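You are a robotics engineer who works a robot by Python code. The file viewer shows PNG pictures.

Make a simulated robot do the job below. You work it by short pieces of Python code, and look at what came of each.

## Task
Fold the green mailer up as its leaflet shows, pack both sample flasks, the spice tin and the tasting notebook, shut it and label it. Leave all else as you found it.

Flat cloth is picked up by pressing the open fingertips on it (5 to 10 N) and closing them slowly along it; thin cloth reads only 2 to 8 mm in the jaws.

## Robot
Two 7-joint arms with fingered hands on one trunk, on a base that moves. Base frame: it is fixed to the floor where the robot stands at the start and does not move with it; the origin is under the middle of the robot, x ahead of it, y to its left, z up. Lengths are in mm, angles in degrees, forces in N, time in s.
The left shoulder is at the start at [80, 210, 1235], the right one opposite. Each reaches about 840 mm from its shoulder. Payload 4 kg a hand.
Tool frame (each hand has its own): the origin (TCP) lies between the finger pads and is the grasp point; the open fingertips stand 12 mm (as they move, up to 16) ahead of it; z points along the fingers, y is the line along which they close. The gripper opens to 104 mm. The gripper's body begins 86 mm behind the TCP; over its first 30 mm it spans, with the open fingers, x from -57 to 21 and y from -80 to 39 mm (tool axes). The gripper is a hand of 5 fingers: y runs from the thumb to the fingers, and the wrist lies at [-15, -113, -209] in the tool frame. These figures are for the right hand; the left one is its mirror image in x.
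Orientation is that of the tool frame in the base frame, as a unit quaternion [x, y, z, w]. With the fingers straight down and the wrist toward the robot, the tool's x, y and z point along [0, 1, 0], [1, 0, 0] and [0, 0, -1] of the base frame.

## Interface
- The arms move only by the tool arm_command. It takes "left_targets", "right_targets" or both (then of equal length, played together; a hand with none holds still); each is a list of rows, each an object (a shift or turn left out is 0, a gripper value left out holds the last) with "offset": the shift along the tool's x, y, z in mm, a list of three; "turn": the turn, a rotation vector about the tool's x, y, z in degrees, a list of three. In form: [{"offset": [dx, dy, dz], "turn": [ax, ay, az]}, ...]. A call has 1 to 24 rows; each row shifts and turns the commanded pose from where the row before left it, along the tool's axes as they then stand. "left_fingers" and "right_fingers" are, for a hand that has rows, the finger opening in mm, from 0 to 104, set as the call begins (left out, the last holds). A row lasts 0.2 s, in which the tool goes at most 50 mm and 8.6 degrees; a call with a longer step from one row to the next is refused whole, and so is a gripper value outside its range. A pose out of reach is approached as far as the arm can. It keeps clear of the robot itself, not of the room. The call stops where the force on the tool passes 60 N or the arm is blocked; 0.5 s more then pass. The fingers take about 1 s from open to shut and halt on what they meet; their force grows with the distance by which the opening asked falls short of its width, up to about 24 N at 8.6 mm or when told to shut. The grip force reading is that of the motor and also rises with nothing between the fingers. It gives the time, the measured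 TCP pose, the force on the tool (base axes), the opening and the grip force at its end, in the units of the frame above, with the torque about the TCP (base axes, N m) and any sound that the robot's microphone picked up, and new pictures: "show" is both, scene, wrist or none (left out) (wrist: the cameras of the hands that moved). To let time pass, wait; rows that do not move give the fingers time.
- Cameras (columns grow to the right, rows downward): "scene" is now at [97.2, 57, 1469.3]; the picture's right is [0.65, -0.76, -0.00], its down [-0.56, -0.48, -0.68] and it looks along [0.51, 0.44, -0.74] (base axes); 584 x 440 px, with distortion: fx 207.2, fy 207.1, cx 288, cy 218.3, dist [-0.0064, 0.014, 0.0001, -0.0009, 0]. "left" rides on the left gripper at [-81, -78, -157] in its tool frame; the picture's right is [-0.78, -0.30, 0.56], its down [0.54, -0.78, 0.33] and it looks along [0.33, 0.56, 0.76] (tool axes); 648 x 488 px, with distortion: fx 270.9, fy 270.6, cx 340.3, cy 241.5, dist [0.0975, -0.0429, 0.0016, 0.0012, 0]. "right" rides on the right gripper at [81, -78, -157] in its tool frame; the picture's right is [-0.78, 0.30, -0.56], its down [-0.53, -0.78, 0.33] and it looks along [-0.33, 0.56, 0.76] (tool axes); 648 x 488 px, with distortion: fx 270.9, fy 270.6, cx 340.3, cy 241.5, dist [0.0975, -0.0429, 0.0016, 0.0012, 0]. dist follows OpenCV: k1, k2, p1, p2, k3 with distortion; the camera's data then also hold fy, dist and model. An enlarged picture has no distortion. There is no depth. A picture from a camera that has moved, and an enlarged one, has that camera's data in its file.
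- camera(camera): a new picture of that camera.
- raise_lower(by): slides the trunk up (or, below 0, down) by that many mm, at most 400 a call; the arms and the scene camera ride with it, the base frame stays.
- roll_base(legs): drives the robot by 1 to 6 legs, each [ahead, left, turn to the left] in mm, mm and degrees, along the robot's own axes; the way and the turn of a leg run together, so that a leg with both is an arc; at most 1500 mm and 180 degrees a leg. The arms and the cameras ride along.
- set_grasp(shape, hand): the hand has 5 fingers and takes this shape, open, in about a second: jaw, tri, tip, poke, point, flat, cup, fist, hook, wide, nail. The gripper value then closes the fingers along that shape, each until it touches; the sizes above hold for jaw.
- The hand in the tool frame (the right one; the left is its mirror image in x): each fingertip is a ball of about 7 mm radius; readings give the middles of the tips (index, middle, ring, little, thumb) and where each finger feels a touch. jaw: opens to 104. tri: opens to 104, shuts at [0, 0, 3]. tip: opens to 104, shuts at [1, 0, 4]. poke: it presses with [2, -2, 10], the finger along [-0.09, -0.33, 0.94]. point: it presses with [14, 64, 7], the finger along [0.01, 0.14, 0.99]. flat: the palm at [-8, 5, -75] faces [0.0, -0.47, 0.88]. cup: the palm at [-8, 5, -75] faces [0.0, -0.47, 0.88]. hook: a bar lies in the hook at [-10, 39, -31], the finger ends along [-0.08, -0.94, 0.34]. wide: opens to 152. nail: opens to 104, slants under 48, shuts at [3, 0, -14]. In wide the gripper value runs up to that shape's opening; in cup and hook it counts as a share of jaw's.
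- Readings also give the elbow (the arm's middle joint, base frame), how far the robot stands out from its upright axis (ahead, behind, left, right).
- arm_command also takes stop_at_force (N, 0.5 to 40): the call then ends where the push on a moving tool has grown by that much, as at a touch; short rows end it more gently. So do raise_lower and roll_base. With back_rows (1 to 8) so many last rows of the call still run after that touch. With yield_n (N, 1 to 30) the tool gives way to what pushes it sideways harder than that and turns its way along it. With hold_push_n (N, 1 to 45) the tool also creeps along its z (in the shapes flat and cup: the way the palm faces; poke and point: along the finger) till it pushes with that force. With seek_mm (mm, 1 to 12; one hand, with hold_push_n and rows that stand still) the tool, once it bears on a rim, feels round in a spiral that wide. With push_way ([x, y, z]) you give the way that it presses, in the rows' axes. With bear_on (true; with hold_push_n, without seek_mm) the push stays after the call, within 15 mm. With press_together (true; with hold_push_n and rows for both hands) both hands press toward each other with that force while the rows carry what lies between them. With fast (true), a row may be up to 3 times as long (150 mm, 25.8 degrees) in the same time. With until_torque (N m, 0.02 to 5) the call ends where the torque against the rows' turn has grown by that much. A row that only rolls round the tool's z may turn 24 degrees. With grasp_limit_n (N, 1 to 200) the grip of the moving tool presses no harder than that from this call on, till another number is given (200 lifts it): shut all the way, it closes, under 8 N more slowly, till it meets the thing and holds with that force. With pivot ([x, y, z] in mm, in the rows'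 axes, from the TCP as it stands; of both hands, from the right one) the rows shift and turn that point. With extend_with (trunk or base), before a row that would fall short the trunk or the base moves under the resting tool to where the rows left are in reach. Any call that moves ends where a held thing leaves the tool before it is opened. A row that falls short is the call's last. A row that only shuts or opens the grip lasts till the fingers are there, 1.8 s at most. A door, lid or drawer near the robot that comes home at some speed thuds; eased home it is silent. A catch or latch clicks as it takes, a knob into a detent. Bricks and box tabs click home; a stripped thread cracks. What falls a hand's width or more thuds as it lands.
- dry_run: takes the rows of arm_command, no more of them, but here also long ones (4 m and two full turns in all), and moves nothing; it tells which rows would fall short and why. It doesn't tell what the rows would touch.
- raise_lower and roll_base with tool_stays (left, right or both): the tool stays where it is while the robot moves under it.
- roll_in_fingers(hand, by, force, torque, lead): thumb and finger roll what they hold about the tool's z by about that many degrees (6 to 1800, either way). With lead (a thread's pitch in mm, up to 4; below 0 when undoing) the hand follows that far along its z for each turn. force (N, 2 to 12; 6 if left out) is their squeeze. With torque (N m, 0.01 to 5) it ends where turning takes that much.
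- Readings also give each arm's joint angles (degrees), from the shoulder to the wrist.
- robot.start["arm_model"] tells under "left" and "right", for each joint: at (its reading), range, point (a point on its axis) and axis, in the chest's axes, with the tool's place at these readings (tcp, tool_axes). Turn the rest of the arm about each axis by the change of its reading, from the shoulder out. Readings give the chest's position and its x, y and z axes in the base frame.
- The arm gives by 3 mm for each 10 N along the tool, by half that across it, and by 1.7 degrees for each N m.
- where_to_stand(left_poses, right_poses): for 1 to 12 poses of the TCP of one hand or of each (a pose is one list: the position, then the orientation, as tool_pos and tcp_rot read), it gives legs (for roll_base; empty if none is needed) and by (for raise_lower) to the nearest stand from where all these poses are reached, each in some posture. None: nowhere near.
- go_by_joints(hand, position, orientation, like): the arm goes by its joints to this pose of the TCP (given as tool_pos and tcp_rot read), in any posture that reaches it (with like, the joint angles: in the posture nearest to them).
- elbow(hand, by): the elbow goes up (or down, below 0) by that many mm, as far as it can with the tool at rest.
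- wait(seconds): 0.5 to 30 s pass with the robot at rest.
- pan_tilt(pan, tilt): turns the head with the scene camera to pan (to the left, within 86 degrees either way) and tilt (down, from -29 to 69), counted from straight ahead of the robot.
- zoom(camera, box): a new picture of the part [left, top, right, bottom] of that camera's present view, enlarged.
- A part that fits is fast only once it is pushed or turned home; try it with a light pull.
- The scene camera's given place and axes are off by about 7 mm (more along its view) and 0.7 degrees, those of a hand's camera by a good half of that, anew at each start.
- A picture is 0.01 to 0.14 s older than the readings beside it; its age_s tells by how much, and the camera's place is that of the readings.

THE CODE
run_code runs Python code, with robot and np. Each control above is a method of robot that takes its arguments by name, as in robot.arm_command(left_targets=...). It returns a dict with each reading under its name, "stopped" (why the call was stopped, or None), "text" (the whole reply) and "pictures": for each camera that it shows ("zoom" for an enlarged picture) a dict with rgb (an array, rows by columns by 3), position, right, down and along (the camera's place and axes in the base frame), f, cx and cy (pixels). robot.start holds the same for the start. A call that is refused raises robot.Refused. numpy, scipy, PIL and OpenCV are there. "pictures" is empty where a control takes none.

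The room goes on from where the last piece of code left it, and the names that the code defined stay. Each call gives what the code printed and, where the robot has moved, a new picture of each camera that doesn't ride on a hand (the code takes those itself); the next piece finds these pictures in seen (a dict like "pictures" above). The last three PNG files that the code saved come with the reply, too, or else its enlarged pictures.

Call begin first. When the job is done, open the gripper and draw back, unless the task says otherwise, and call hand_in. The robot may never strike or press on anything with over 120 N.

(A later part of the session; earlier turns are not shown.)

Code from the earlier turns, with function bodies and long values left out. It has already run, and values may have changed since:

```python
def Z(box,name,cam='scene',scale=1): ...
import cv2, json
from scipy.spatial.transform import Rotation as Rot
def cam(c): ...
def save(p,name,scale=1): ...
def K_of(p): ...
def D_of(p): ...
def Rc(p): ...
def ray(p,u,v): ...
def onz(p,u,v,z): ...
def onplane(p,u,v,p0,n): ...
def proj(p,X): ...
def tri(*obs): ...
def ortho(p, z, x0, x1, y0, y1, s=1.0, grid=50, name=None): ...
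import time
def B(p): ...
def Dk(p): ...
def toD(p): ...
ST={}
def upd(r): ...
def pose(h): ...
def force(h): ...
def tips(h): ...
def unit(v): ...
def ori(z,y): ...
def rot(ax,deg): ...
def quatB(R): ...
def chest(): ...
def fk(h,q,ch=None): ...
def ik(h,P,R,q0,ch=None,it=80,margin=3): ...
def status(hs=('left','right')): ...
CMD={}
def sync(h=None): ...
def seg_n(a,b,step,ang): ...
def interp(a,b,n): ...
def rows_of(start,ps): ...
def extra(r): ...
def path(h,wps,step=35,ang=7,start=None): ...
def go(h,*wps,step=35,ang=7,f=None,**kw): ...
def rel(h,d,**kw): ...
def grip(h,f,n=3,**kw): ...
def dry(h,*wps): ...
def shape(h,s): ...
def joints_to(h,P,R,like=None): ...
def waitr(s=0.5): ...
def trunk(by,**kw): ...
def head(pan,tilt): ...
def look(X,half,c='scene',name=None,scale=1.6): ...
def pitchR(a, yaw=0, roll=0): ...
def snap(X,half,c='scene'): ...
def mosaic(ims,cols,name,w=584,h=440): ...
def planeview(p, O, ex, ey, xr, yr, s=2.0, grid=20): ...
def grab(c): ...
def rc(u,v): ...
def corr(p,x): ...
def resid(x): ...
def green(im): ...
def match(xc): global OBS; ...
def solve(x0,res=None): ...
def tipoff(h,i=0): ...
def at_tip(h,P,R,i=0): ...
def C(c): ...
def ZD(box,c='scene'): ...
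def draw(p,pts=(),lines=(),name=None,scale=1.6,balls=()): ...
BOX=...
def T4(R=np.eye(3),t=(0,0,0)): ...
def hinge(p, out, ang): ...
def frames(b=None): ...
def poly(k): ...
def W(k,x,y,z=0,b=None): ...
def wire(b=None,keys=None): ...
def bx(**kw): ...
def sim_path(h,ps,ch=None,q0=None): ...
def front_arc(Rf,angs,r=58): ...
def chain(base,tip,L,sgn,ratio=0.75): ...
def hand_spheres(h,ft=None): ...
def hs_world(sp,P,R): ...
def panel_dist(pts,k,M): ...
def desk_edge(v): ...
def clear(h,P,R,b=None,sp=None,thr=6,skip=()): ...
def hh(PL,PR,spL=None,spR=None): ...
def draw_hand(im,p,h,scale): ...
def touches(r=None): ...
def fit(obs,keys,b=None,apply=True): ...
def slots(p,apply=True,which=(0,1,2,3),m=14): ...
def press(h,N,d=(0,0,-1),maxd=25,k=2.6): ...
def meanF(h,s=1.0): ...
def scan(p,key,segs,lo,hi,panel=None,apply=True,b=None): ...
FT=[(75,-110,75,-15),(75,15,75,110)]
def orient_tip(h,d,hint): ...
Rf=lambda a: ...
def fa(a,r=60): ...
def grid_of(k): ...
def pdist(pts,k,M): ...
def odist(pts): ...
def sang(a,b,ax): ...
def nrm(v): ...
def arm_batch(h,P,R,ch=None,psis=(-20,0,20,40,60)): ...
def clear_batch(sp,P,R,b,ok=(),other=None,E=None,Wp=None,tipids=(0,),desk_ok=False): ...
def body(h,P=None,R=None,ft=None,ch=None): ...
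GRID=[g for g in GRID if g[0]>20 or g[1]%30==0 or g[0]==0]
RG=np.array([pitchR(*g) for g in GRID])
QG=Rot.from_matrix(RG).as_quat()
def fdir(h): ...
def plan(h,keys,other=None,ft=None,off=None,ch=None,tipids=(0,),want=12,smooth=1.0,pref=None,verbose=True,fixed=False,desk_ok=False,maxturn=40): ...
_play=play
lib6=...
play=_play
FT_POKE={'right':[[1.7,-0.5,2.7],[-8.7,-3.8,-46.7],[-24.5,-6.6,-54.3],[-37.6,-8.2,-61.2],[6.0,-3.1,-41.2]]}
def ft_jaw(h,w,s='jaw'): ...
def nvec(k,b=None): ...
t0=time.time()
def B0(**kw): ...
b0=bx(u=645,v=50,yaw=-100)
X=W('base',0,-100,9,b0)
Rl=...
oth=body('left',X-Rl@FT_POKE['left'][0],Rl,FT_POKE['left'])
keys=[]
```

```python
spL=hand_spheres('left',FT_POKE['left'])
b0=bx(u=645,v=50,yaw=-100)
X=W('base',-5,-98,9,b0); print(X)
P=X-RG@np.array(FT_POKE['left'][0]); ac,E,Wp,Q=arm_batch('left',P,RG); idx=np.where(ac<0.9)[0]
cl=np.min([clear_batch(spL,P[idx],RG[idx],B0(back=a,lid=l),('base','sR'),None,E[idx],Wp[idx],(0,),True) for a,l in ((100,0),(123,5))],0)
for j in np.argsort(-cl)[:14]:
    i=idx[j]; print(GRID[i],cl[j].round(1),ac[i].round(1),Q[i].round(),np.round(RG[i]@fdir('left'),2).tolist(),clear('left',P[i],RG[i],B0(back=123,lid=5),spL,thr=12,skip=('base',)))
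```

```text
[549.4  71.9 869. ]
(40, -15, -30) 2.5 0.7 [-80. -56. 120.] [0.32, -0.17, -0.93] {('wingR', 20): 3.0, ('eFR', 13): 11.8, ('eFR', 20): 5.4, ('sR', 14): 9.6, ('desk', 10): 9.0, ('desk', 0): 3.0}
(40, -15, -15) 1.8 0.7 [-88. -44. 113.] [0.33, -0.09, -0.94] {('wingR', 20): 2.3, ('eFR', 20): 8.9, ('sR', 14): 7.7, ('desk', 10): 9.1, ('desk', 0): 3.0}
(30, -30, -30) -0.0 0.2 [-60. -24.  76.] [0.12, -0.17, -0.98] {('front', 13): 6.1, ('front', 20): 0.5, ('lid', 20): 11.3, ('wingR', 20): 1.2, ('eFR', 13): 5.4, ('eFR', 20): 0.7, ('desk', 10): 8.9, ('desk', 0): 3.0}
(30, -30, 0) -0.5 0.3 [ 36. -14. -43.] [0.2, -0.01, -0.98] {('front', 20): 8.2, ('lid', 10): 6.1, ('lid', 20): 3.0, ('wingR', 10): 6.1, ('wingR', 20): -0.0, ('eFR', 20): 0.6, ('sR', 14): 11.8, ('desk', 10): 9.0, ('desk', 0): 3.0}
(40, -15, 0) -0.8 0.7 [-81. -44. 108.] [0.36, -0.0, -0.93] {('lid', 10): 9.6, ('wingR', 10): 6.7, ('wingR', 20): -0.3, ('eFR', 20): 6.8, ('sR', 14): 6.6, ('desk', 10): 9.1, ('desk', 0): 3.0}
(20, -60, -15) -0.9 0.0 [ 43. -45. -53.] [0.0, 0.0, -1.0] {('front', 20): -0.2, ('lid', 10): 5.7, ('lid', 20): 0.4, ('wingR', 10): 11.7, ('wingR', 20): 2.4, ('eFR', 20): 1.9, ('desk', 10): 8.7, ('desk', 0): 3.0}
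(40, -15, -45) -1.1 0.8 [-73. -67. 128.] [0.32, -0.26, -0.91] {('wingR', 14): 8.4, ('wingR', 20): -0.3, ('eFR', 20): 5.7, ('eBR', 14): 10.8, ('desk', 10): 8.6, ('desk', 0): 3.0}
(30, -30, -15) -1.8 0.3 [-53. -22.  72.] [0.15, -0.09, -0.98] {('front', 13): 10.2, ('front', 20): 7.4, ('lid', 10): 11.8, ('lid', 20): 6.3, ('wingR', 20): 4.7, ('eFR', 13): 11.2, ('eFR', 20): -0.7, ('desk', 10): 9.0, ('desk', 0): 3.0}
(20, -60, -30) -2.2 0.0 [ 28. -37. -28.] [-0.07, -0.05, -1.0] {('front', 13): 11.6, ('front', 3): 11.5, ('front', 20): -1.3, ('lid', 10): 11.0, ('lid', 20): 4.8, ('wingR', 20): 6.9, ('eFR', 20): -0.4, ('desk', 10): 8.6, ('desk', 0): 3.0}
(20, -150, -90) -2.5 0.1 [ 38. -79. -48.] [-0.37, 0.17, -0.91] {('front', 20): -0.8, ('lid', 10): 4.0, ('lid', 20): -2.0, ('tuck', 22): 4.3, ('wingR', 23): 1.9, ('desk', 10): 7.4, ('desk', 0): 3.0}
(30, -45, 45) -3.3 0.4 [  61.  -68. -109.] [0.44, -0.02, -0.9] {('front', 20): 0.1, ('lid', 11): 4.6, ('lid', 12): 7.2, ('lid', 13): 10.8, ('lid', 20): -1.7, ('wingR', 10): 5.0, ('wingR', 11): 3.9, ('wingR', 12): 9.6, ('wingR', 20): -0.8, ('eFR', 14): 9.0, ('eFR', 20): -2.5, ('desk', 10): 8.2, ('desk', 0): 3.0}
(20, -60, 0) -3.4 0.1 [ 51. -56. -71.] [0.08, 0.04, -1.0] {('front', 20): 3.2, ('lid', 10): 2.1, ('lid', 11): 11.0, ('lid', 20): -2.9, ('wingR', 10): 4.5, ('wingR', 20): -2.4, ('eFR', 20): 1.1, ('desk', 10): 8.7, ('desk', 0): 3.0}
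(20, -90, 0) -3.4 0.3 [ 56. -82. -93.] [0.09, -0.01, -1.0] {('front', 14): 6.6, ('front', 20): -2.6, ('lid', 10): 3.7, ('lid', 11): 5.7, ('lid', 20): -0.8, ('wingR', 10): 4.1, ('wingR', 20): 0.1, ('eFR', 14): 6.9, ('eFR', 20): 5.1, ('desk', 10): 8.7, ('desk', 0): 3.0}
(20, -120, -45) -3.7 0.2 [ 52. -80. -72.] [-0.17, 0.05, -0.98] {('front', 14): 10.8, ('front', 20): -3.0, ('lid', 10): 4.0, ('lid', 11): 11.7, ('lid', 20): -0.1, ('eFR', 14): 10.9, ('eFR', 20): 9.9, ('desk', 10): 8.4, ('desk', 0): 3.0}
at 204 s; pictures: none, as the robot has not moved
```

```python
c0,Rch=chest()
for (u,v,yaw,pin,push,dx) in ((680,50,-100,(0,-130),-90,0),(680,50,-100,(-10,-130),-90,0),(620,70,0,(-10,130),-85,100),(620,70,-30,(-10,130),-85,100),(640,70,-60,(-10,-130),-85,50)):
    b0=bx(u=u,v=v,yaw=yaw); ch=(c0+[dx,0,0],Rch); print('=====',u,v,yaw,pin,dx)
    X=W('base',*pin,9,b0); Rl=plan('left',[(X,[B0(back=a,lid=l) for a,l in ((60,0),(90,0),(110,3),(123,5))],('base','sR','sL'),(0,0,-1))],ft=FT_POKE['left'],desk_ok=True,fixed=True,want=15,ch=ch)
    if Rl is None: continue
    oth=body('left',X-Rl[0]@FT_POKE['left'][0],Rl[0],FT_POKE['left'],ch)
    keys=[]
    for a in (55,90,122):
        b=B0(back=a); keys.append((W('back',62,push,-9,b),b,('back','eBR','lid','wingR'),nvec('back',b)))
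    Rs=plan('right',keys,other=oth,ft=FT_POKE['right'],ch=ch)
```

```text
===== 680 50 -100 (0, -130) 0
cost 1.5
   [552.  73. 869.] (40, -15, -45) clr 8.7 arm 0.8 q [-73. -66. 128.] E [ 182.  307. 1053.]
cost 1.3
   [571. -52. 906.] (70, 75, 75) clr 10.1 arm 0.3 q [ 84. -69. -46.] E [ 178.  -90. 1055.]
   [576. -19. 922.] (70, 75, 75) clr 15.9 arm 0.2 q [ 84. -64. -43.] E [ 166.  -77. 1057.]
   [582.  15. 917.] (70, 75, 75) clr 17.0 arm 0.3 q [ 85. -58. -45.] E [ 162.  -73. 1058.]
===== 680 50 -100 (-10, -130) 0
cost 2.4
   [554.  82. 869.] (40, 0, -30) clr 6.5 arm 0.8 q [-76. -74. 123.] E [ 192.  289. 1052.]
cost 1.3
   [571. -52. 906.] (70, 75, 75) clr 10.1 arm 0.3 q [ 84. -69. -46.] E [ 178.  -90. 1055.]
   [576. -19. 922.] (70, 75, 75) clr 15.9 arm 0.2 q [ 84. -64. -43.] E [ 166.  -77. 1057.]
   [582.  15. 917.] (70, 75, 75) clr 17.0 arm 0.3 q [ 85. -58. -45.] E [ 162.  -73. 1058.]
===== 620 70 0 (-10, 130) 100
cost 1.2
   [610. 200. 869.] (40, -90, -90) clr 8.9 arm 0.0 q [ 52. -55. -17.] E [ 205.  290. 1061.]
cost 17.3
   [740. -15. 906.] (30, 30, -60) clr 0.8 arm 0.5 q [  58.  -77. -112.] E [ 370. -147. 1067.]
   [706. -15. 922.] (10, -180, 90) clr -1.3 arm 0.5 q [ 56. -93. -75.] E [ 462. -177. 1119.]
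   [672. -15. 917.] (10, -180, 90) clr 12.4 arm 0.4 q [ 56. -95. -72.] E [ 431. -186. 1099.]
===== 620 70 -30 (-10, 130) 100
cost 1.2
   [676. 188. 869.] (40, -120, -90) clr 8.9 arm 0.1 q [ 56. -78. -37.] E [ 361.  318. 1065.]
cost 4.4
   [681. -64. 906.] (90, 105, -180) clr 4.8 arm 1.0 q [ 68. -97.  60.] E [ 440. -223. 1116.]
   [652. -47. 922.] (80, 120, 165) clr 17.1 arm 0.6 q [ 61. -99.  50.] E [ 409. -221. 1097.]
   [622. -30. 917.] (70, 120, 165) clr 15.6 arm 0.4 q [ 53. -97.  58.] E [ 365. -216. 1078.]
===== 640 70 -60 (-10, -130) 50
cost 2.7
   [522.  14. 869.] (60, 30, 105) clr 6.2 arm 0.1 q [-65. -46. -13.] E [ 167.  272. 1059.]
cost 1.8
   [626. -76. 906.] (70, 105, 75) clr 9.0 arm 1.0 q [ 88. -89. -54.] E [ 343. -202. 1084.]
   [609. -47. 922.] (60, 105, 75) clr 15.3 arm 0.3 q [ 80. -84. -43.] E [ 287. -174. 1061.]
   [592. -17. 917.] (60, 105, 75) clr 17.3 arm 0.2 q [ 80. -81. -42.] E [ 264. -161. 1056.]
at 204 s; pictures: none, as the robot has not moved
```

```python
go('left',([638,70,1000],pitchR(0,5)),f=80,quiet=True)
print(clear('left',np.array([642,70,873.]),pitchR(0,5),thr=15,skip=('base',)))
go('left',[642,70,882],quiet=True); press('left',10)
def spin(h,c,d,ang,step=8,astep=4):
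    P,R=CMD[h]; n=int(max(np.linalg.norm(d)/step,abs(ang)/astep,1))+1; c=np.array([c[0],c[1],0.]); d=np.array([d[0],d[1],0.]); ps=[]
    for k in range(1,n+1):
        Q=rot([0,0,1],ang*k/n); ps.append((c+d*k/n+Q@(P-c),Q@R))
    r=play(L=ps,quiet=True) if h=='left' else play(R=ps,quiet=True)
    X=c+d+rot([0,0,1],ang)@(np.array([BOX['u'],BOX['v'],0])-c); BOX['u'],BOX['v']=float(X[0]),float(X[1]); BOX['yaw']+=ang
    return r
spin('left',(640,70),(0,-22),0); status(['left'])
spin('left',(640,48),(0,0),-40); status(['left'])
z=look([660,40,870],380); slots(z); draw(z,lines=wire(),name='z1.png');
```

```text
{('desk', 10): 8.4, ('desk', 0): 2.8, ('desk', 11): 7.9, ('desk', 1): 2.9, ('desk', 12): 11.5, ('desk', 2): 5.6, ('desk', 14): 9.9, ('desk', 4): 4.4}
  STOPPED: stopped in row 6 (left hand): the force on the tool changed by as much as was asked; the commanded pose now lies on the row's line, as far along as the tool got
press left 8.8 [642.6  69.6 873.6] [642.4  70.2 868.6]
L p [643.3  50.  875.1] z [0.01, 0.0, -1.0] y [1.0, 0.09, 0.01] F [0.8 3.  6.8] w 84.8 g 8.9 jaw q [-15, 30, -34, 60, -15, -63, 58] elb [ 315.  266. 1086.]
  STOPPED: stopped in row 9 (left hand): the held thing left the tool; the commanded pose is now the measured one
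L p [644.6  48.1 875.2] z [0.01, 0.0, -1.0] y [0.94, -0.33, 0.0] F [-0.  -0.1  1.9] w 79.9 g 0.0 jaw q [-6, 28, -36, 64, 2, -52, 24] elb [ 306.  288. 1081.]
slots: only []
at 218 s; pictures: scene, z1.png
```

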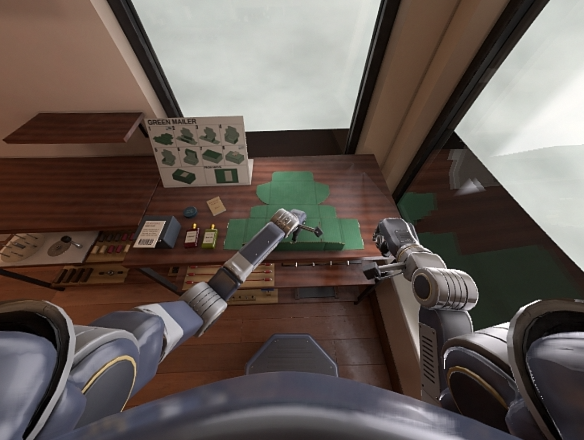

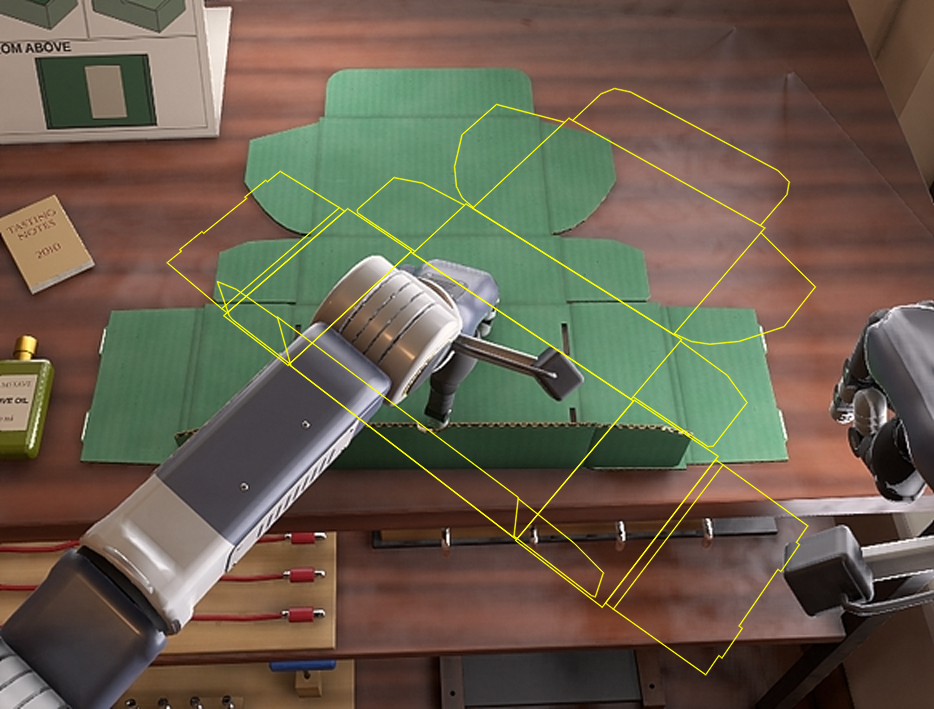

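```python
BOX.update(u=640.6,v=69.4,yaw=-0.6)
rel('left',[0,0,100],quiet=True); go('left',([600,130,1000],pitchR(0,0)),f=50,quiet=True)
z=look([640,60,870],260); slots(z); scan(z,'front',FT,70,110)
X=W('front',56,-32,0); print(X)
Rg=pitchR(2,BOX['yaw'])
go('left',(X+[0,0,50],Rg),(X+[0,0,2],Rg),quiet=True)
r=grip('left',0,n=6,grasp_limit_n=14); status(['left']); print(tips('left'))
z=look(X,120,'left',name='z1.png')
```

```text
slots: only [((41, -112), (40.666666666666664, -112.33333333333333), 0.99)]
scan front 87.0 score 26.1 median 3.0
[561.  102.2 915.9]
   {'left_mean force': [0.15, -0.09, 0.07], 'left_touch': [[-7.1, -2.6, 4.7], [10.0, -2.5, 4.3], [26.4, -3.3, 0.7], None, [-1.1, -4.7, 1.6]], 'right_mean force': [-0.05, -0.07, 0.0], "left joints allow a turn about the tool's z of": [210.0, -150.0]}
L p [561.4 100.7 917. ] z [0.03, -0.0, -1.0] y [1.0, -0.01, 0.03] F [ 0.2 -0.8  0.8] w 0.3 g 14.3 jaw q [-3, 9, -35, 92, -19, -68, 40] elb [ 211.  300. 1057.]
[[564.2  93.5 912.4]
 [563.8 110.5 913.8]
 [563.8 128.1 916.8]
 [563.9 143.3 928.9]
 [551.4  99.6 913.6]]
at 224 s; pictures: scene, z1.png
```

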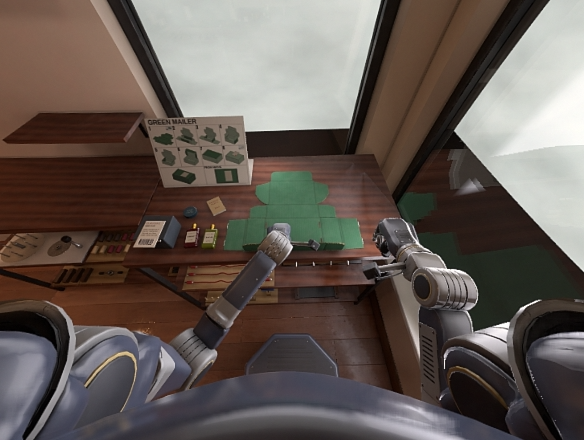

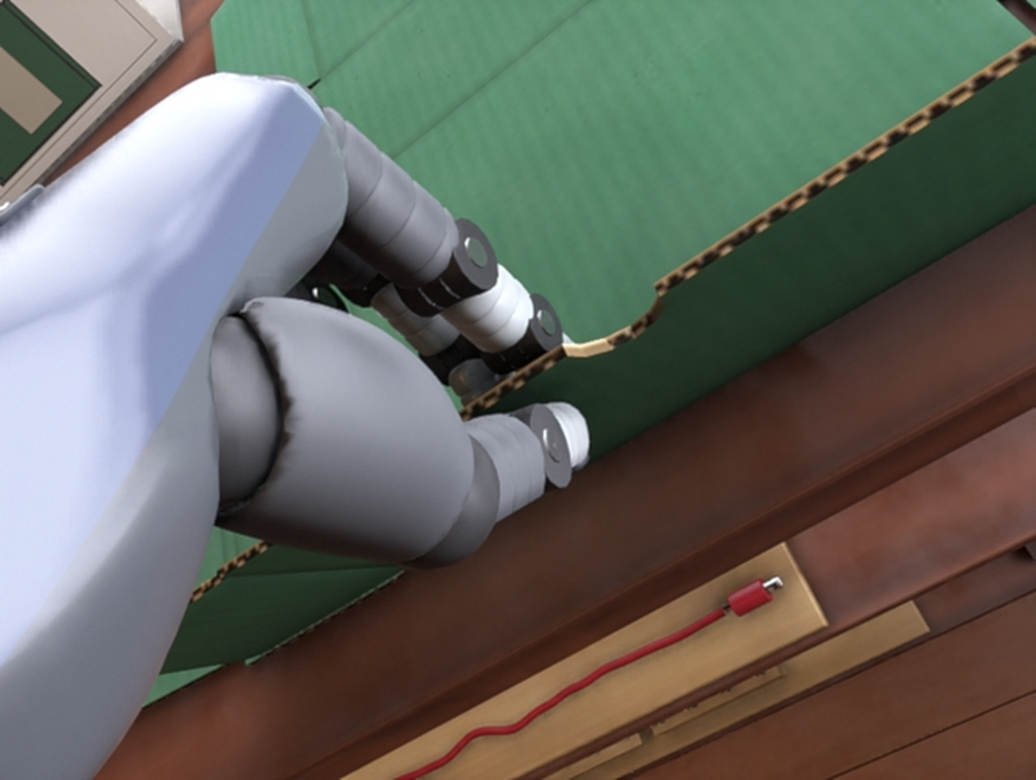

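```python
spin('left',(640,70),(0,-22),0); status(['left'])
spin('left',(640,48),(0,0),-40,astep=3); status(['left'])
z=look([660,40,870],380); slots(z); draw(z,lines=wire(),name='z1.png');
```

```text
L p [560.7  79.6 918.1] z [0.03, -0.0, -1.0] y [1.0, -0.01, 0.03] F [0.4 1.  0.3] w 0.3 g 14.1 jaw q [-6, 12, -36, 90, -20, -70, 45] elb [ 226.  300. 1056.]
L p [600.8 124.7 916. ] z [0.03, -0.02, -1.0] y [0.76, -0.65, 0.03] F [-0.7  0.8  0.2] w 0.3 g 14.2 jaw q [14, 16, -34, 85, 23, -62, -23] elb [ 239.  320. 1059.]
slots: only [((-41, -112), (-49.33333333333333, -103.66666666666667), 0.8)]
at 229 s; pictures: scene, z1.png
```

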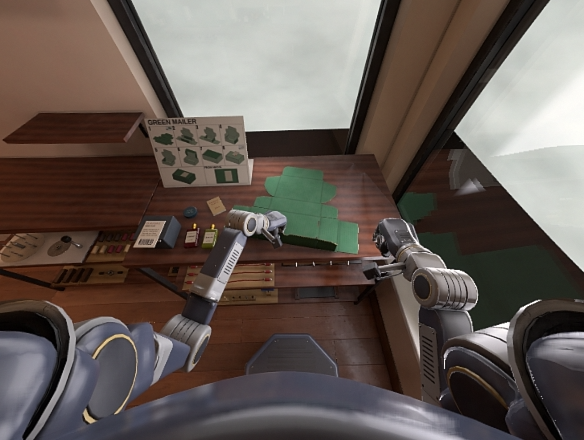

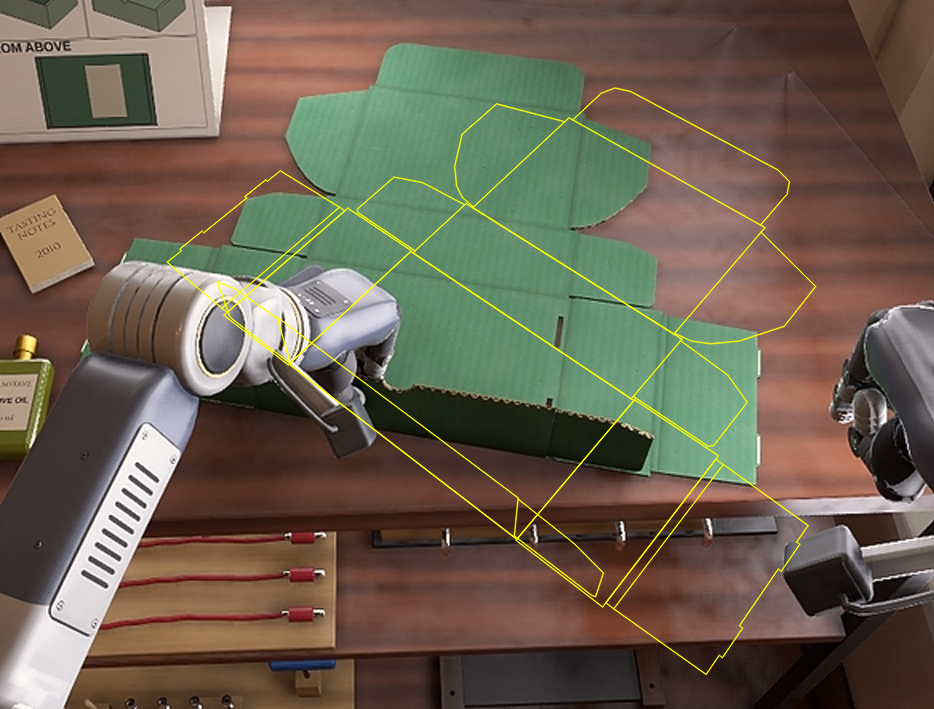

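```python
BOX.update(u=660,v=75,yaw=-11)
fit([(z,1.6,'b2R',73.5,-71,757,484),(z,1.6,'b2R',73.5,71,756,332),(z,1.6,'b2L',73.5,-71,133,239),(z,1.6,'base',41,-112,559,332)],['u','v','yaw'])
go('left',(None,pitchR(2,BOX['yaw'])),quiet=True); status(['left'])
z=look([660,40,870],380); slots(z); scan(z,'front',[(75,15,75,110)],70,110); draw(z,lines=wire(),name='z1.png');
Xp=W('base',15,-5,9); print(Xp)
Rr=plan('right',[(Xp,BOX,('base',),(0,0,-1))],other=body('left'),ft=FT_POKE['right'],desk_ok=True,fixed=True,want=30)[0]
```

```text
fit {'u': 669.4, 'v': 80.0, 'yaw': -10.9} res [0.7 1.3 0.4 0.8]
L p [600.1 122.9 918.2] z [0.03, -0.01, -1.0] y [0.98, -0.19, 0.03] F [-0.3 -0.1 -0.2] w 0.3 g 14.3 jaw q [5, 12, -33, 88, -6, -62, 20] elb [ 226.  308. 1059.]
slots: only [((41, -112), (50.666666666666664, -108.0), 0.97)]
scan front 89.5 score 17.7 median 8.7
[683.2  72.3 869. ]
cost 1.2
   [683.  72. 869.] (10, 60, 15) clr 17.1 arm 0.1 q [ 33. -51. -48.] E [ 302.  -99. 1081.]
at 230 s; pictures: scene, z1.png
```

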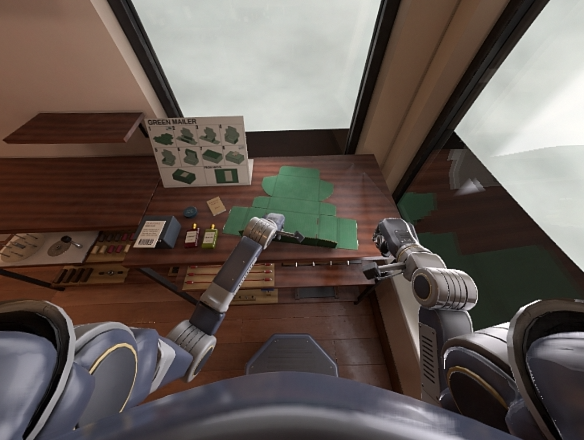

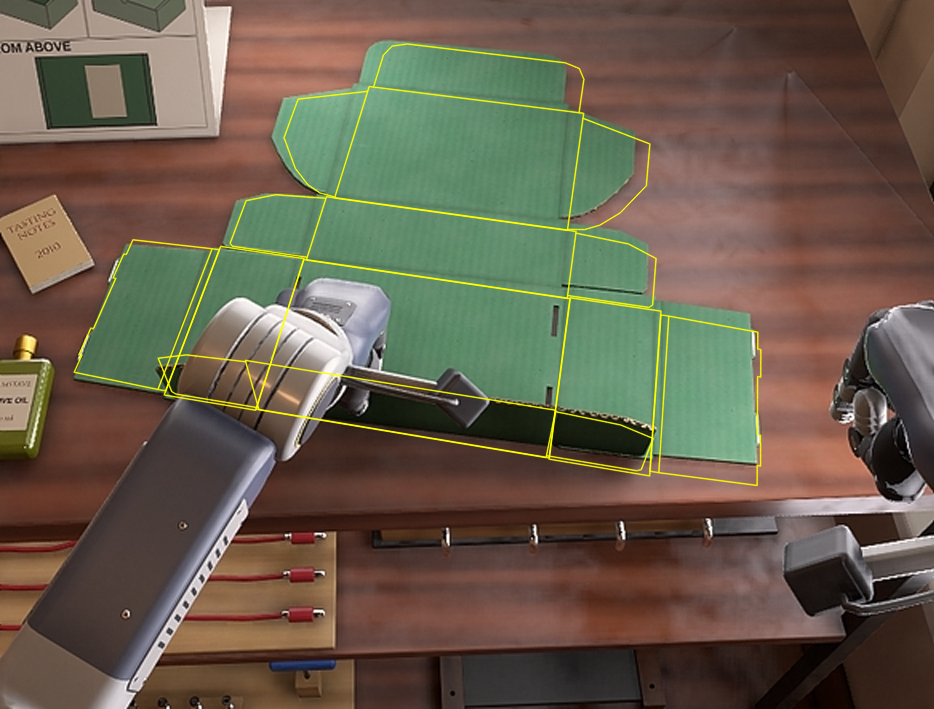

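```python
lib7=r'''
from scipy.optimize import minimize
def classes(p):
    f=cv2.GaussianBlur(p['rgb'].astype(np.float32),(0,0),0.8); l=f.sum(2)+15; gr=(f[...,1]-f[...,0])/l; gb=(f[...,1]-f[...,2])/l
    return (gr>0.05)&(gb>0.02), (gr<-0.045)
def render(p,b,ss=2):
    H,Wd=p['rgb'].shape[:2]; m=np.zeros((H*ss,Wd*ss),np.uint8)
    for L in wire(b):
        uv=(proj(p,L)+0.5)*ss-0.5
        if np.abs(uv).max()<9000: cv2.fillPoly(m,[np.round(uv*16).astype(np.int32)],255,cv2.LINE_8,4)
    return cv2.resize(m,(Wd,H),interpolation=cv2.INTER_AREA).astype(np.float32)/255
def sil(ps,keys=('u','v','yaw'),apply=True,steps=None):
    ps=ps if isinstance(ps,list) else [ps]; cl=[classes(p) for p in ps]; b=dict(BOX)
    st=np.array(steps or [8. if k in 'uv' else 2. if k=='yaw' else 6. for k in keys])
    def cost(x):
        b.update(zip(keys,x)); t=0
        for p,(g,d) in zip(ps,cl):
            m=render(p,b); t+=(1-m[g]).sum()+m[d].sum()
        return t
    x=np.array([BOX[k] for k in keys],float)
    for s in (1,0.3):
        x=minimize(cost,x,method='Nelder-Mead',options=dict(initial_simplex=np.vstack([x,x+np.diag(st*s)]),xatol=0.08,fatol=2,maxfev=120*len(keys))).x
    out={k:round(float(v),1) for k,v in zip(keys,x)}; print('sil',out,round(float(cost(x))))
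    if apply: BOX.update(out)
    return out
def survey(half=380,keys=('u','v','yaw'),name='z1.png',c=None):
    z=look(c if c is not None else [BOX['u'],BOX['v'],880],half)
    if keys: sil(z,keys)
    draw(z,lines=wire(),name=name); return z
'''
open('lib7.py','w').write(lib7); exec(lib7)
sil(z)
rel('left',[-42,-22,0],step=8,quiet=True); BOX['u']-=42; BOX['v']-=15
z=survey()
```

```text
sil {'u': 676.6, 'v': 81.1, 'yaw': -8.4} 5436
sil {'u': 638.7, 'v': 67.2, 'yaw': -2.1} 4387
at 232 s; pictures: scene, z1.png
```

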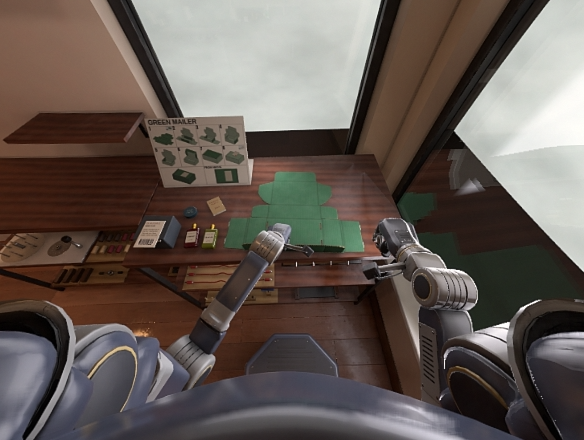

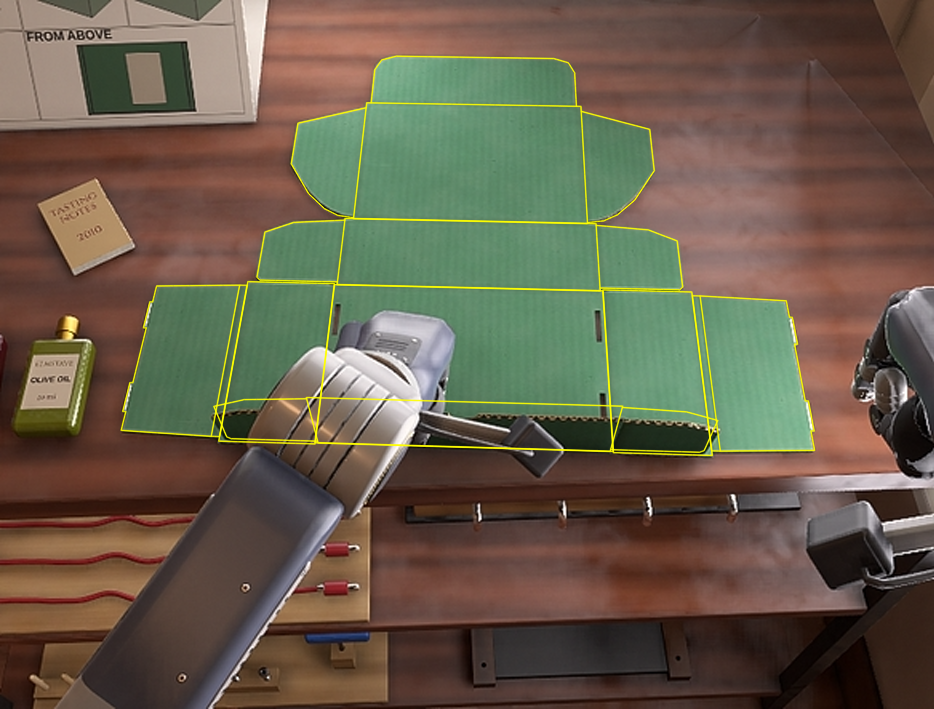

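```python
go('left',(CMD['left'][0]+[5,0,0],pitchR(1,-4)),quiet=True); BOX['front']=86
Xp=W('base',18,5,9); print(Xp)
P,R=pose('left'); c=np.array([Xp[0],Xp[1],0]); ob=[]; bs=[]
for a in (0,-30,-60,-98):
    Q=rot([0,0,1],a); ob.append(body('left',c+Q@(P-c),Q@R)); X=c+Q@(np.array([BOX['u'],BOX['v'],0])-c); bs.append(bx(u=X[0],v=X[1],yaw=BOX['yaw']+a))
oth=(np.concatenate([o[0] for o in ob]),np.concatenate([o[1] for o in ob]))
Rr=plan('right',[(Xp,bs,('base',),(0,0,-1))],other=oth,ft=FT_POKE['right'],desk_ok=True,fixed=True,want=20)[0]
print(bs[-1]['u'],bs[-1]['v'])
w=[at_tip('right',Xp+[0,-70,130],Rr),at_tip('right',Xp+[0,0,50],Rr),at_tip('right',Xp+[0,0,10],Rr)]
print(dry('right',*w)); print([hh(pose('left'),x) for x in path('right',w)])
```

```text
[656.9  71.5 869. ]
cost 0.2
   [657.  72. 869.] (20, 90, 45) clr 17.3 arm 0.1 q [ 48. -56. -54.] E [ 292. -114. 1075.]
655.1052148013323 90.13494608217512
every row is in reach
right fingertips at the last pose, as now bent (base frame): [[590.0, 298.0, 879.0], [606.0, 276.0, 922.0], [620.0, 265.0, 924.0], [631.0, 258.0, 927.0], [591.0, 284.0, 919.0]]
[(132, 23, 14), (117, 23, 14), (107, 23, 14), (96, 23, 23), (85, 23, 23), (78, 23, 23), (77, 23, 23), (82, 23, 23), (61, 23, 23), (43, 23, 23), (29, 23, 23), (24, 23, 23), (28, 23, 23), (36, 20, 23)]
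at 232 s; pictures: scene
```

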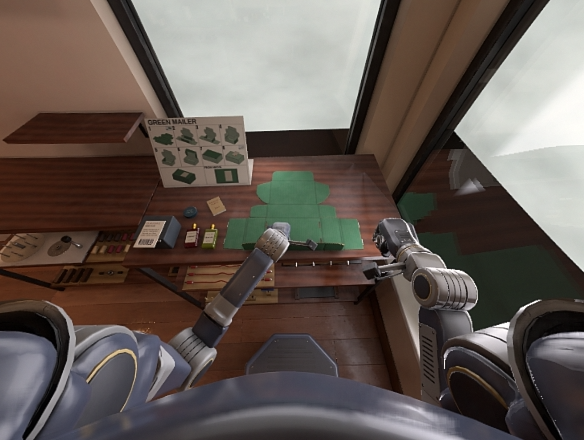

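```python
w=[at_tip('right',Xp+[30,-110,110],Rr),at_tip('right',Xp+[25,-40,30],Rr),at_tip('right',Xp+[0,0,10],Rr)]
print(min(hh(pose('left'),x) for x in path('right',w)))
go('right',*w,quiet=True); press('right',7); status()
Xp=tips('right')[0]
spin('left',Xp[:2],(0,0),-35,astep=3); status(); print(tips('right')[0])
z=survey()
```

```text
(36, 20, 23)
  STOPPED: stopped in row 7 (right hand): the force on the tool changed by as much as was asked; the commanded pose now lies on the row's line, as far along as the tool got
press right 6.1 [660.7  71.3 873. ] [660.3  70.  869.1]
L p [562.5 101.2 916.9] z [0.02, -0.01, -1.0] y [1.0, -0.07, 0.02] F [-0.4 -0.7  0.1] w 0.3 g 13.9 jaw q [0, 9, -36, 92, -16, -67, 35] elb [ 209.  303. 1058.]
R p [660.7  71.3 873. ] z [0.01, 0.35, -0.94] y [0.71, 0.66, 0.25] F [-1.   0.5  6.6] w 0.0 g 0.1 poke q [-21, 27, 28, 53, 41, -58, -63] elb [ 292.  -75. 1081.]
L p [596.2 152.7 916.8] z [0.01, -0.02, -1.0] y [0.78, -0.63, 0.02] F [-1.1 -1.4 -0.6] w 0.3 g 14.0 jaw q [15, 14, -29, 87, 23, -64, -27] elb [ 229.  314. 1060.]
R p [661.8  71.3 872.7] z [0.01, 0.35, -0.94] y [0.71, 0.66, 0.25] F [0.9 2.6 4.9] w 0.0 g 0.1 poke q [-21, 27, 28, 53, 41, -58, -63] elb [ 289.  -73. 1080.]
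[660.5  73.4 869.1]
sil {'u': 661.0, 'v': 101.9, 'yaw': -15.5} 6765
at 246 s; pictures: scene, z1.png
```

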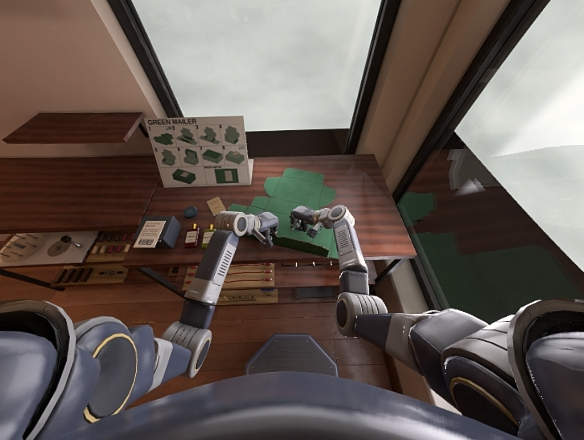

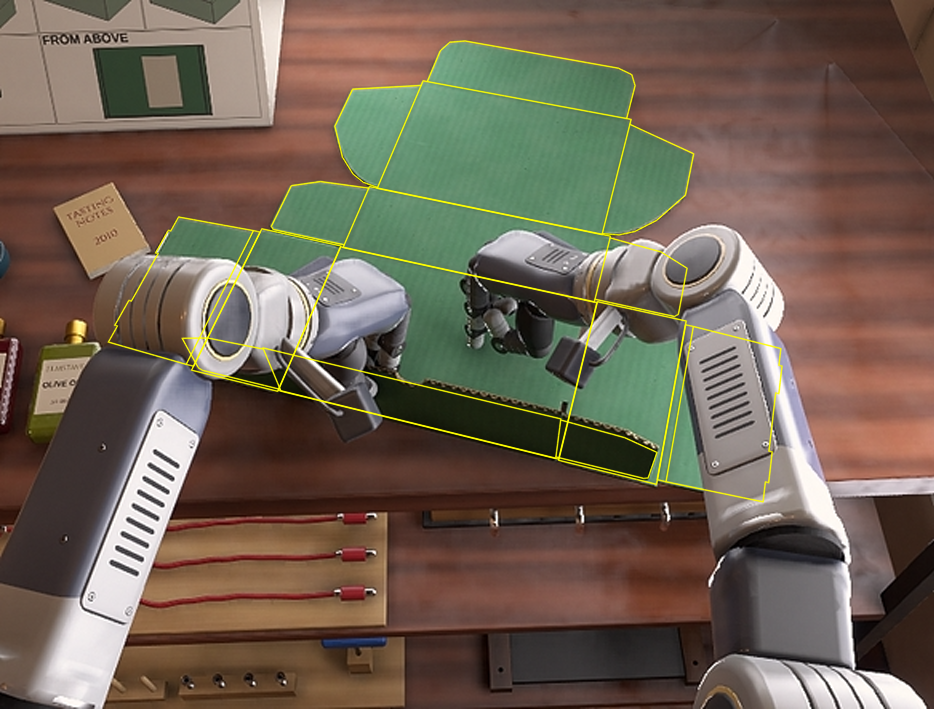

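```python
rel('right',[0,-20,30],quiet=True); rel('right',[0,-60,80],quiet=True)
go('left',(CMD['left'][0]+[-12,-25,0],pitchR(1,-25)),step=6,ang=3,quiet=True)
go('left',(CMD['left'][0]+[-8,-35,0],pitchR(1,-12)),step=6,ang=3,quiet=True); BOX.update(u=650,v=60,yaw=-5)
z=survey()
pI3=look([700,420,870],160); ortho(pI3,859,540,880,280,600,2.0,20,'o2.png'); status()
```

```text
sil {'u': 650.3, 'v': 53.7, 'yaw': -5.6} 7169
L p [577.9  91.4 917.6] z [0.02, -0.0, -1.0] y [0.98, -0.21, 0.02] F [ 0.4  0.2 -0.3] w 0.3 g 14.2 jaw q [-1, 12, -34, 90, -9, -64, 25] elb [ 226.  303. 1055.]
R p [660.6 -10.5 979.3] z [0.0, 0.34, -0.94] y [0.71, 0.66, 0.24] F [-0.  -0.3 -0.3] w 0.0 g 0.1 poke q [-13, 29, 28, 73, 37, -80, -54] elb [ 303.  -91. 1080.]
at 252 s; pictures: scene, z1.png, o2.png
```

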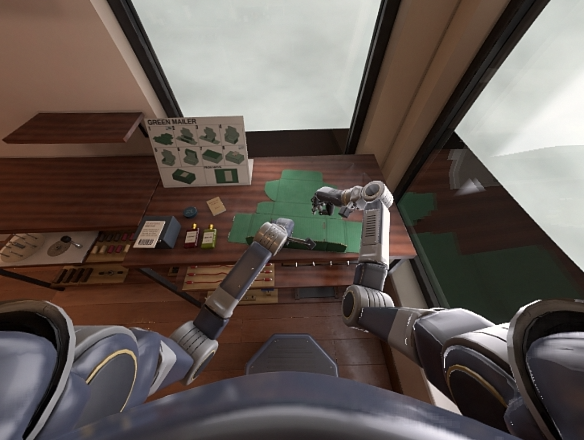

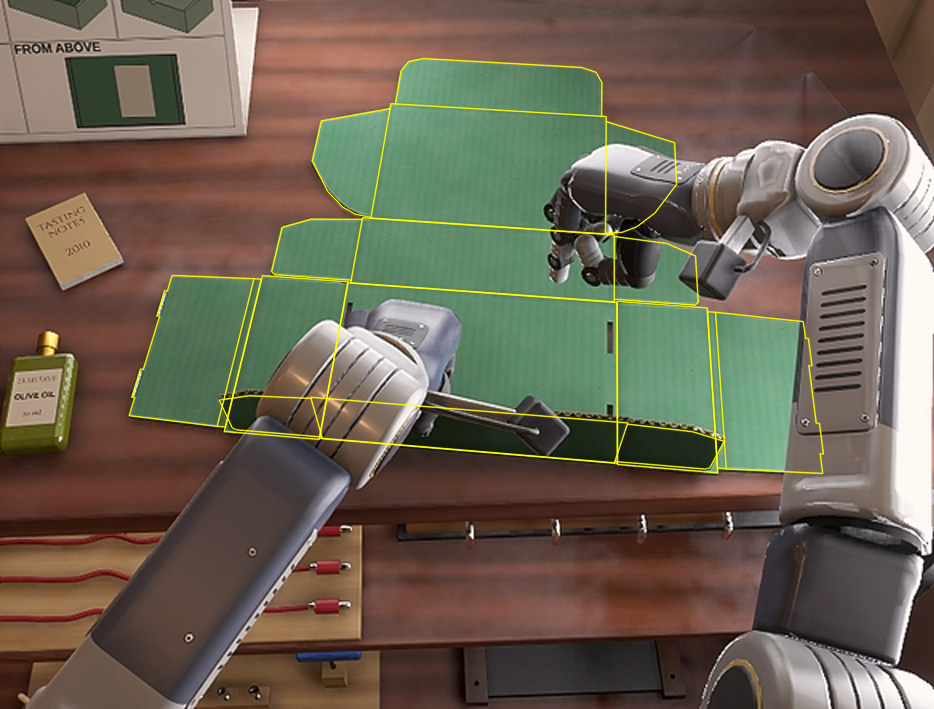

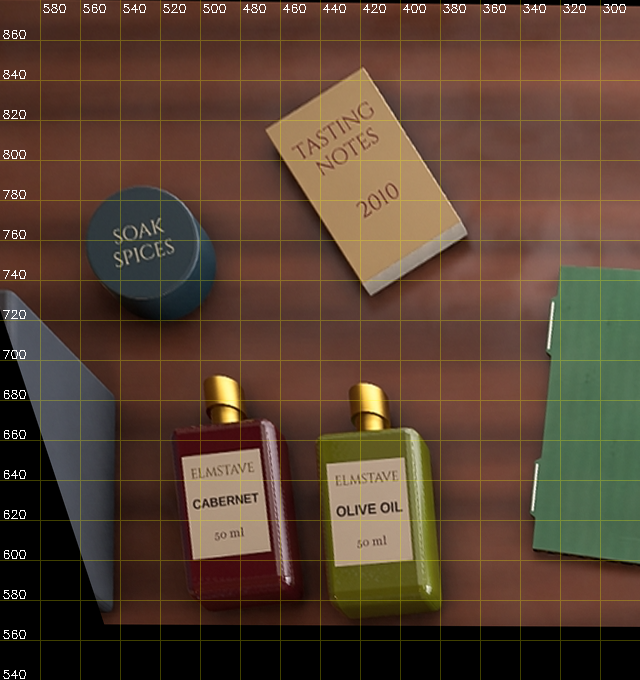

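```python
src=lib6[lib6.index('def plan('):lib6.index('_play=play')].replace("for X,b,ok,d in keys:","other0=other\n    for X,b,ok,d,*oo in keys:\n        other=oo[0] if oo else other0")
exec(src); open('lib8.py','w').write(src)
go('left',(None,pitchR(1,-7)),quiet=True)
z=survey()
def carried(P,R,b_from,b_to):
    M=frames(b_to)['base']@np.linalg.inv(frames(b_from)['base']); return M[:3,:3]@P+M[:3,3],M[:3,:3]@R
bA=dict(BOX); bB=bx(u=645,v=55,yaw=-100)
def mix(a,b,t): return {k:a[k]+(b.get(k,a[k])-a[k])*t for k in a}
PL=CMD['left']; keys=[]; ts=np.linspace(0,1,6)
for t in ts:
    b=mix(bA,bB,t); keys.append((W('front',52,100,9.5,b),b,('front','eFR'),None,body('left',*carried(*PL,bA,b))))
Rs=plan('right',keys,ft=FT_POKE['right'],want=12)
```

```text
sil {'u': 651.3, 'v': 55.6, 'yaw': -4.0} 6634
no pose for key 5 best clearance -13.2
at 253 s; pictures: scene, z1.png
```

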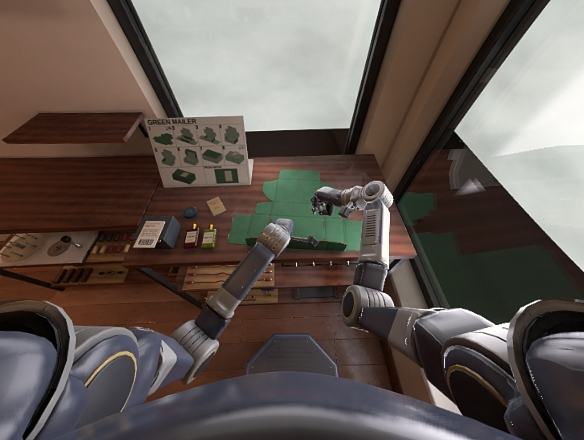

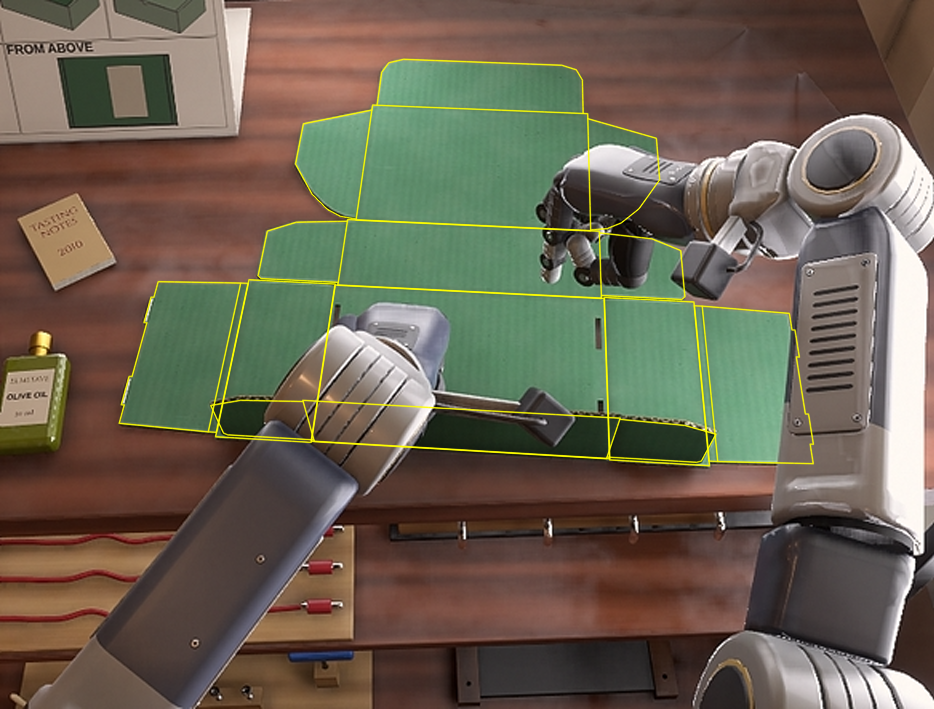

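```python
ps=[carried(*PL,bA,mix(bA,bB,t)) for t in np.linspace(0,1,21)]
for n in (12,16,21):
    q,e,el=sim_path('left',ps[:n]); print(n,q.round(),round(e,1),el[-1],ps[n-1][0],arm_batch('left',np.array([ps[n-1][0]]),np.array([ps[n-1][1]])))
print(dry('left',*ps[::4][1:]))
```

```text
12 [ 14.  28. -31.  70.  42. -68. -49.] 0.0 [ 299.9  328.8 1081.8] [631.4 136.4 917.9] (array([0.1]), array([[ 290.2,  272.6, 1074.7]]), array([[ 585.7,  244.7, 1124.9]]), array([[ 29.6, -77.1, -55.3]]))
16 [ 10.  41. -31.  51.  56. -74. -71.] 0.0 [ 359.6  332.  1116.9] [657.7 137.2 917.9] (array([0.2]), array([[ 357.8,  325.2, 1113.4]]), array([[ 650.2,  254.5, 1124.9]]), array([[ 52.2, -76.9, -68.9]]))
21 [  -4.   64.  -29.    7.   67.  -78. -107.] 0.1 [ 444.5  281.7 1209.7] [688.5 125.4 917.9] (array([inf]), array([[0., 0., 0.]]), array([[ 729.4,  235.7, 1124.9]]), array([[0., 0., 0.]]))
every row is in reach
left fingertips at the last pose, as now bent (base frame): [[594.0, 354.0, 914.0], [610.0, 357.0, 916.0], [627.0, 360.0, 918.0], [642.0, 363.0, 931.0], [600.0, 368.0, 915.0]]
at 253 s; pictures: scene
```

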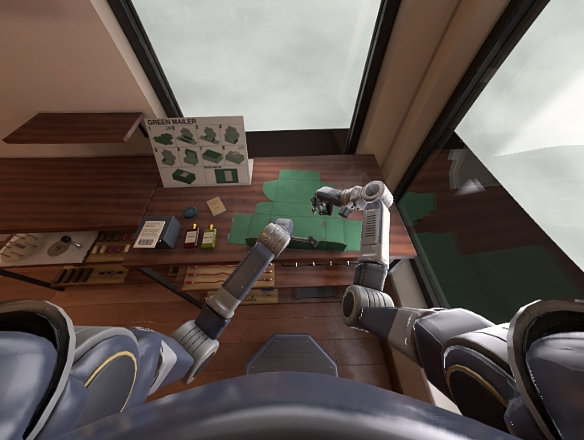

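```python
r=trunk(-70,tool_stays='both'); print(r['stopped']); status(); print(chest()[0])
PL=CMD['left']
def Lpose(t):
    P,R=carried(*PL,bA,mix(bA,bB,t)); return P,rot([0,0,1],8*t)@R
keys=[]
for t in ts:
    b=mix(bA,bB,t); keys.append((W('front',52,100,9.5,b),b,('front','eFR'),None,body('left',*Lpose(t))))
Rs=plan('right',keys,ft=FT_POKE['right'],want=12)
```

```text
None
L p [576.5  92.5 917.7] z [0.02, -0.01, -1.0] y [0.99, -0.12, 0.02] F [ 0.  -0.4 -0.5] w 0.3 g 14.1 jaw q [-3, 17, -34, 98, -9, -79, 30] elb [253. 298. 995.]
R p [660.7  -9.9 979.8] z [0.0, 0.34, -0.94] y [0.71, 0.66, 0.24] F [ 0.2 -0.8 -0.2] w 0.0 g 0.1 poke q [-13, 33, 27, 80, 34, -89, -47] elb [ 323.  -86. 1026.]
[ 104.    81.2 1286. ]
cost 1.3
   [573. -39. 913.] (70, 135, 150) clr 10.7 arm 0.6 q [ 78. -94.  38.] E [ 347. -264. 1073.]
   [545.  -8. 913.] (70, 135, 150) clr 15.3 arm 0.5 q [ 77. -92.  44.] E [ 326. -263. 1059.]
   [529.  29. 913.] (70, 120, 135) clr 15.2 arm 0.2 q [ 64. -86.  42.] E [ 243. -214. 1004.]
   [526.  70. 913.] (70, 120, 135) clr 17.0 arm 0.2 q [ 61. -82.  46.] E [ 247. -201. 1001.]
   [536. 109. 913.] (70, 120, 135) clr 15.9 arm 0.1 q [ 59. -79.  49.] E [ 264. -186. 1002.]
   [559. 142. 913.] (70, 120, 135) clr 12.1 arm 0.1 q [ 44. -86.  42.] E [ 274. -102. 1001.]
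at 254 s; pictures: scene
```

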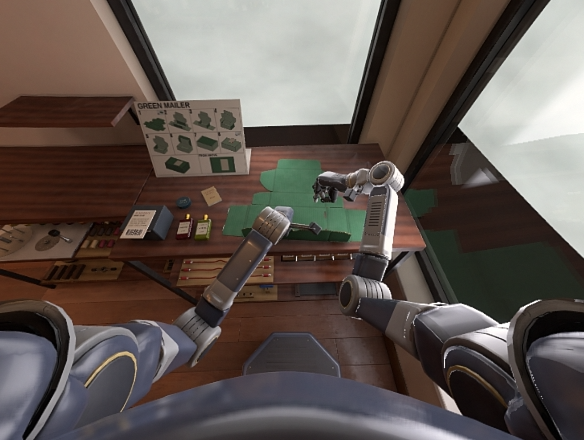

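```python
def near(R0,w=0.5):
    q0=Rot.from_matrix(R0).as_quat()
    return lambda RG_: w*(2*np.degrees(np.arccos(np.abs(QG@q0).clip(0,1)))/60)**2
keys=[]
for t in ts:
    b=mix(bA,bB,t); keys.append((W('front',58,102,9.5,b),b,('front','eFR'),None,body('left',*Lpose(t))))
Rs=plan('right',keys,ft=FT_POKE['right'],want=8,pref=near(CMD['right'][1],1.0))
from scipy.spatial.transform import Slerp
def slerp(ts,Rs):
    s=Slerp(ts,Rot.from_matrix(np.array(Rs))); return lambda t:s(float(np.clip(t,ts[0],ts[-1]))).as_matrix()
def tipP(h,X,R,i=0,ft=None): return (np.array(X,float)-R@np.array((ft or FT_POKE[h])[i]),R)
def check(h,ps,b=None,ok=(),other=None,ft=None,tipids=(0,),desk_ok=False):
    sp=hand_spheres(h,ft); P=np.array([p[0] for p in ps]); R=np.array([p[1] for p in ps])
    q=np.array(ST[h+'_joint angles'],float); E=[];Wp=[];err=0
    for a,Rr in ps:
        q,e,pts=ik(h,a,Rr,q); E.append(pts[3]); Wp.append(pts[5]); err=max(err,e)
    c=clear_batch(sp,P,R,b or BOX,ok,other,np.array(E),np.array(Wp),tipids,desk_ok)
    print('check',h,'min clr',c.min().round(1),'at',int(c.argmin()),'of',len(c),'ik err',round(err,1),'q end',q.round(),'elbow v min',np.array(E)[:,1].min().round()); return c
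sr=slerp(ts,Rs); X=keys[0][0]
w=[tipP('right',X+[35,-10,70],Rs[0]),tipP('right',X+[12,0,10],Rs[0]),tipP('right',X+[3,0,0],Rs[0])]
check('right',path('right',w),ok=('front',),other=body('left'))
```

```text
cost 2.3
   [573. -41. 919.] (40, 165, 120) clr 8.3 arm 0.5 q [ 75. -92. -14.] E [ 359. -256. 1079.]
   [544. -10. 919.] (30, 150, 105) clr 6.9 arm 0.3 q [ 58. -93. -17.] E [ 288. -212. 1017.]
   [527.  28. 919.] (30, 120, 75) clr 8.8 arm 0.1 q [ 63. -77. -21.] E [ 226. -214. 1001.]
   [524.  70. 919.] (30, 105, 60) clr 10.5 arm 0.1 q [ 50. -78. -32.] E [ 191. -125.  985.]
   [534. 109. 919.] (30, 90, 45) clr 7.4 arm 0.0 q [ 48. -66. -34.] E [ 177. -118.  985.]
   [557. 143. 919.] (40, 90, 45) clr 7.8 arm 0.1 q [ 59. -59. -40.] E [ 195. -113.  985.]
check right min clr 10.5 at 8 of 9 ik err 0.3 q end [  10.   40.   -9.   59.   42. -106.  -27.] elbow v min -168.0
at 254 s; pictures: none, as the robot has not moved
```

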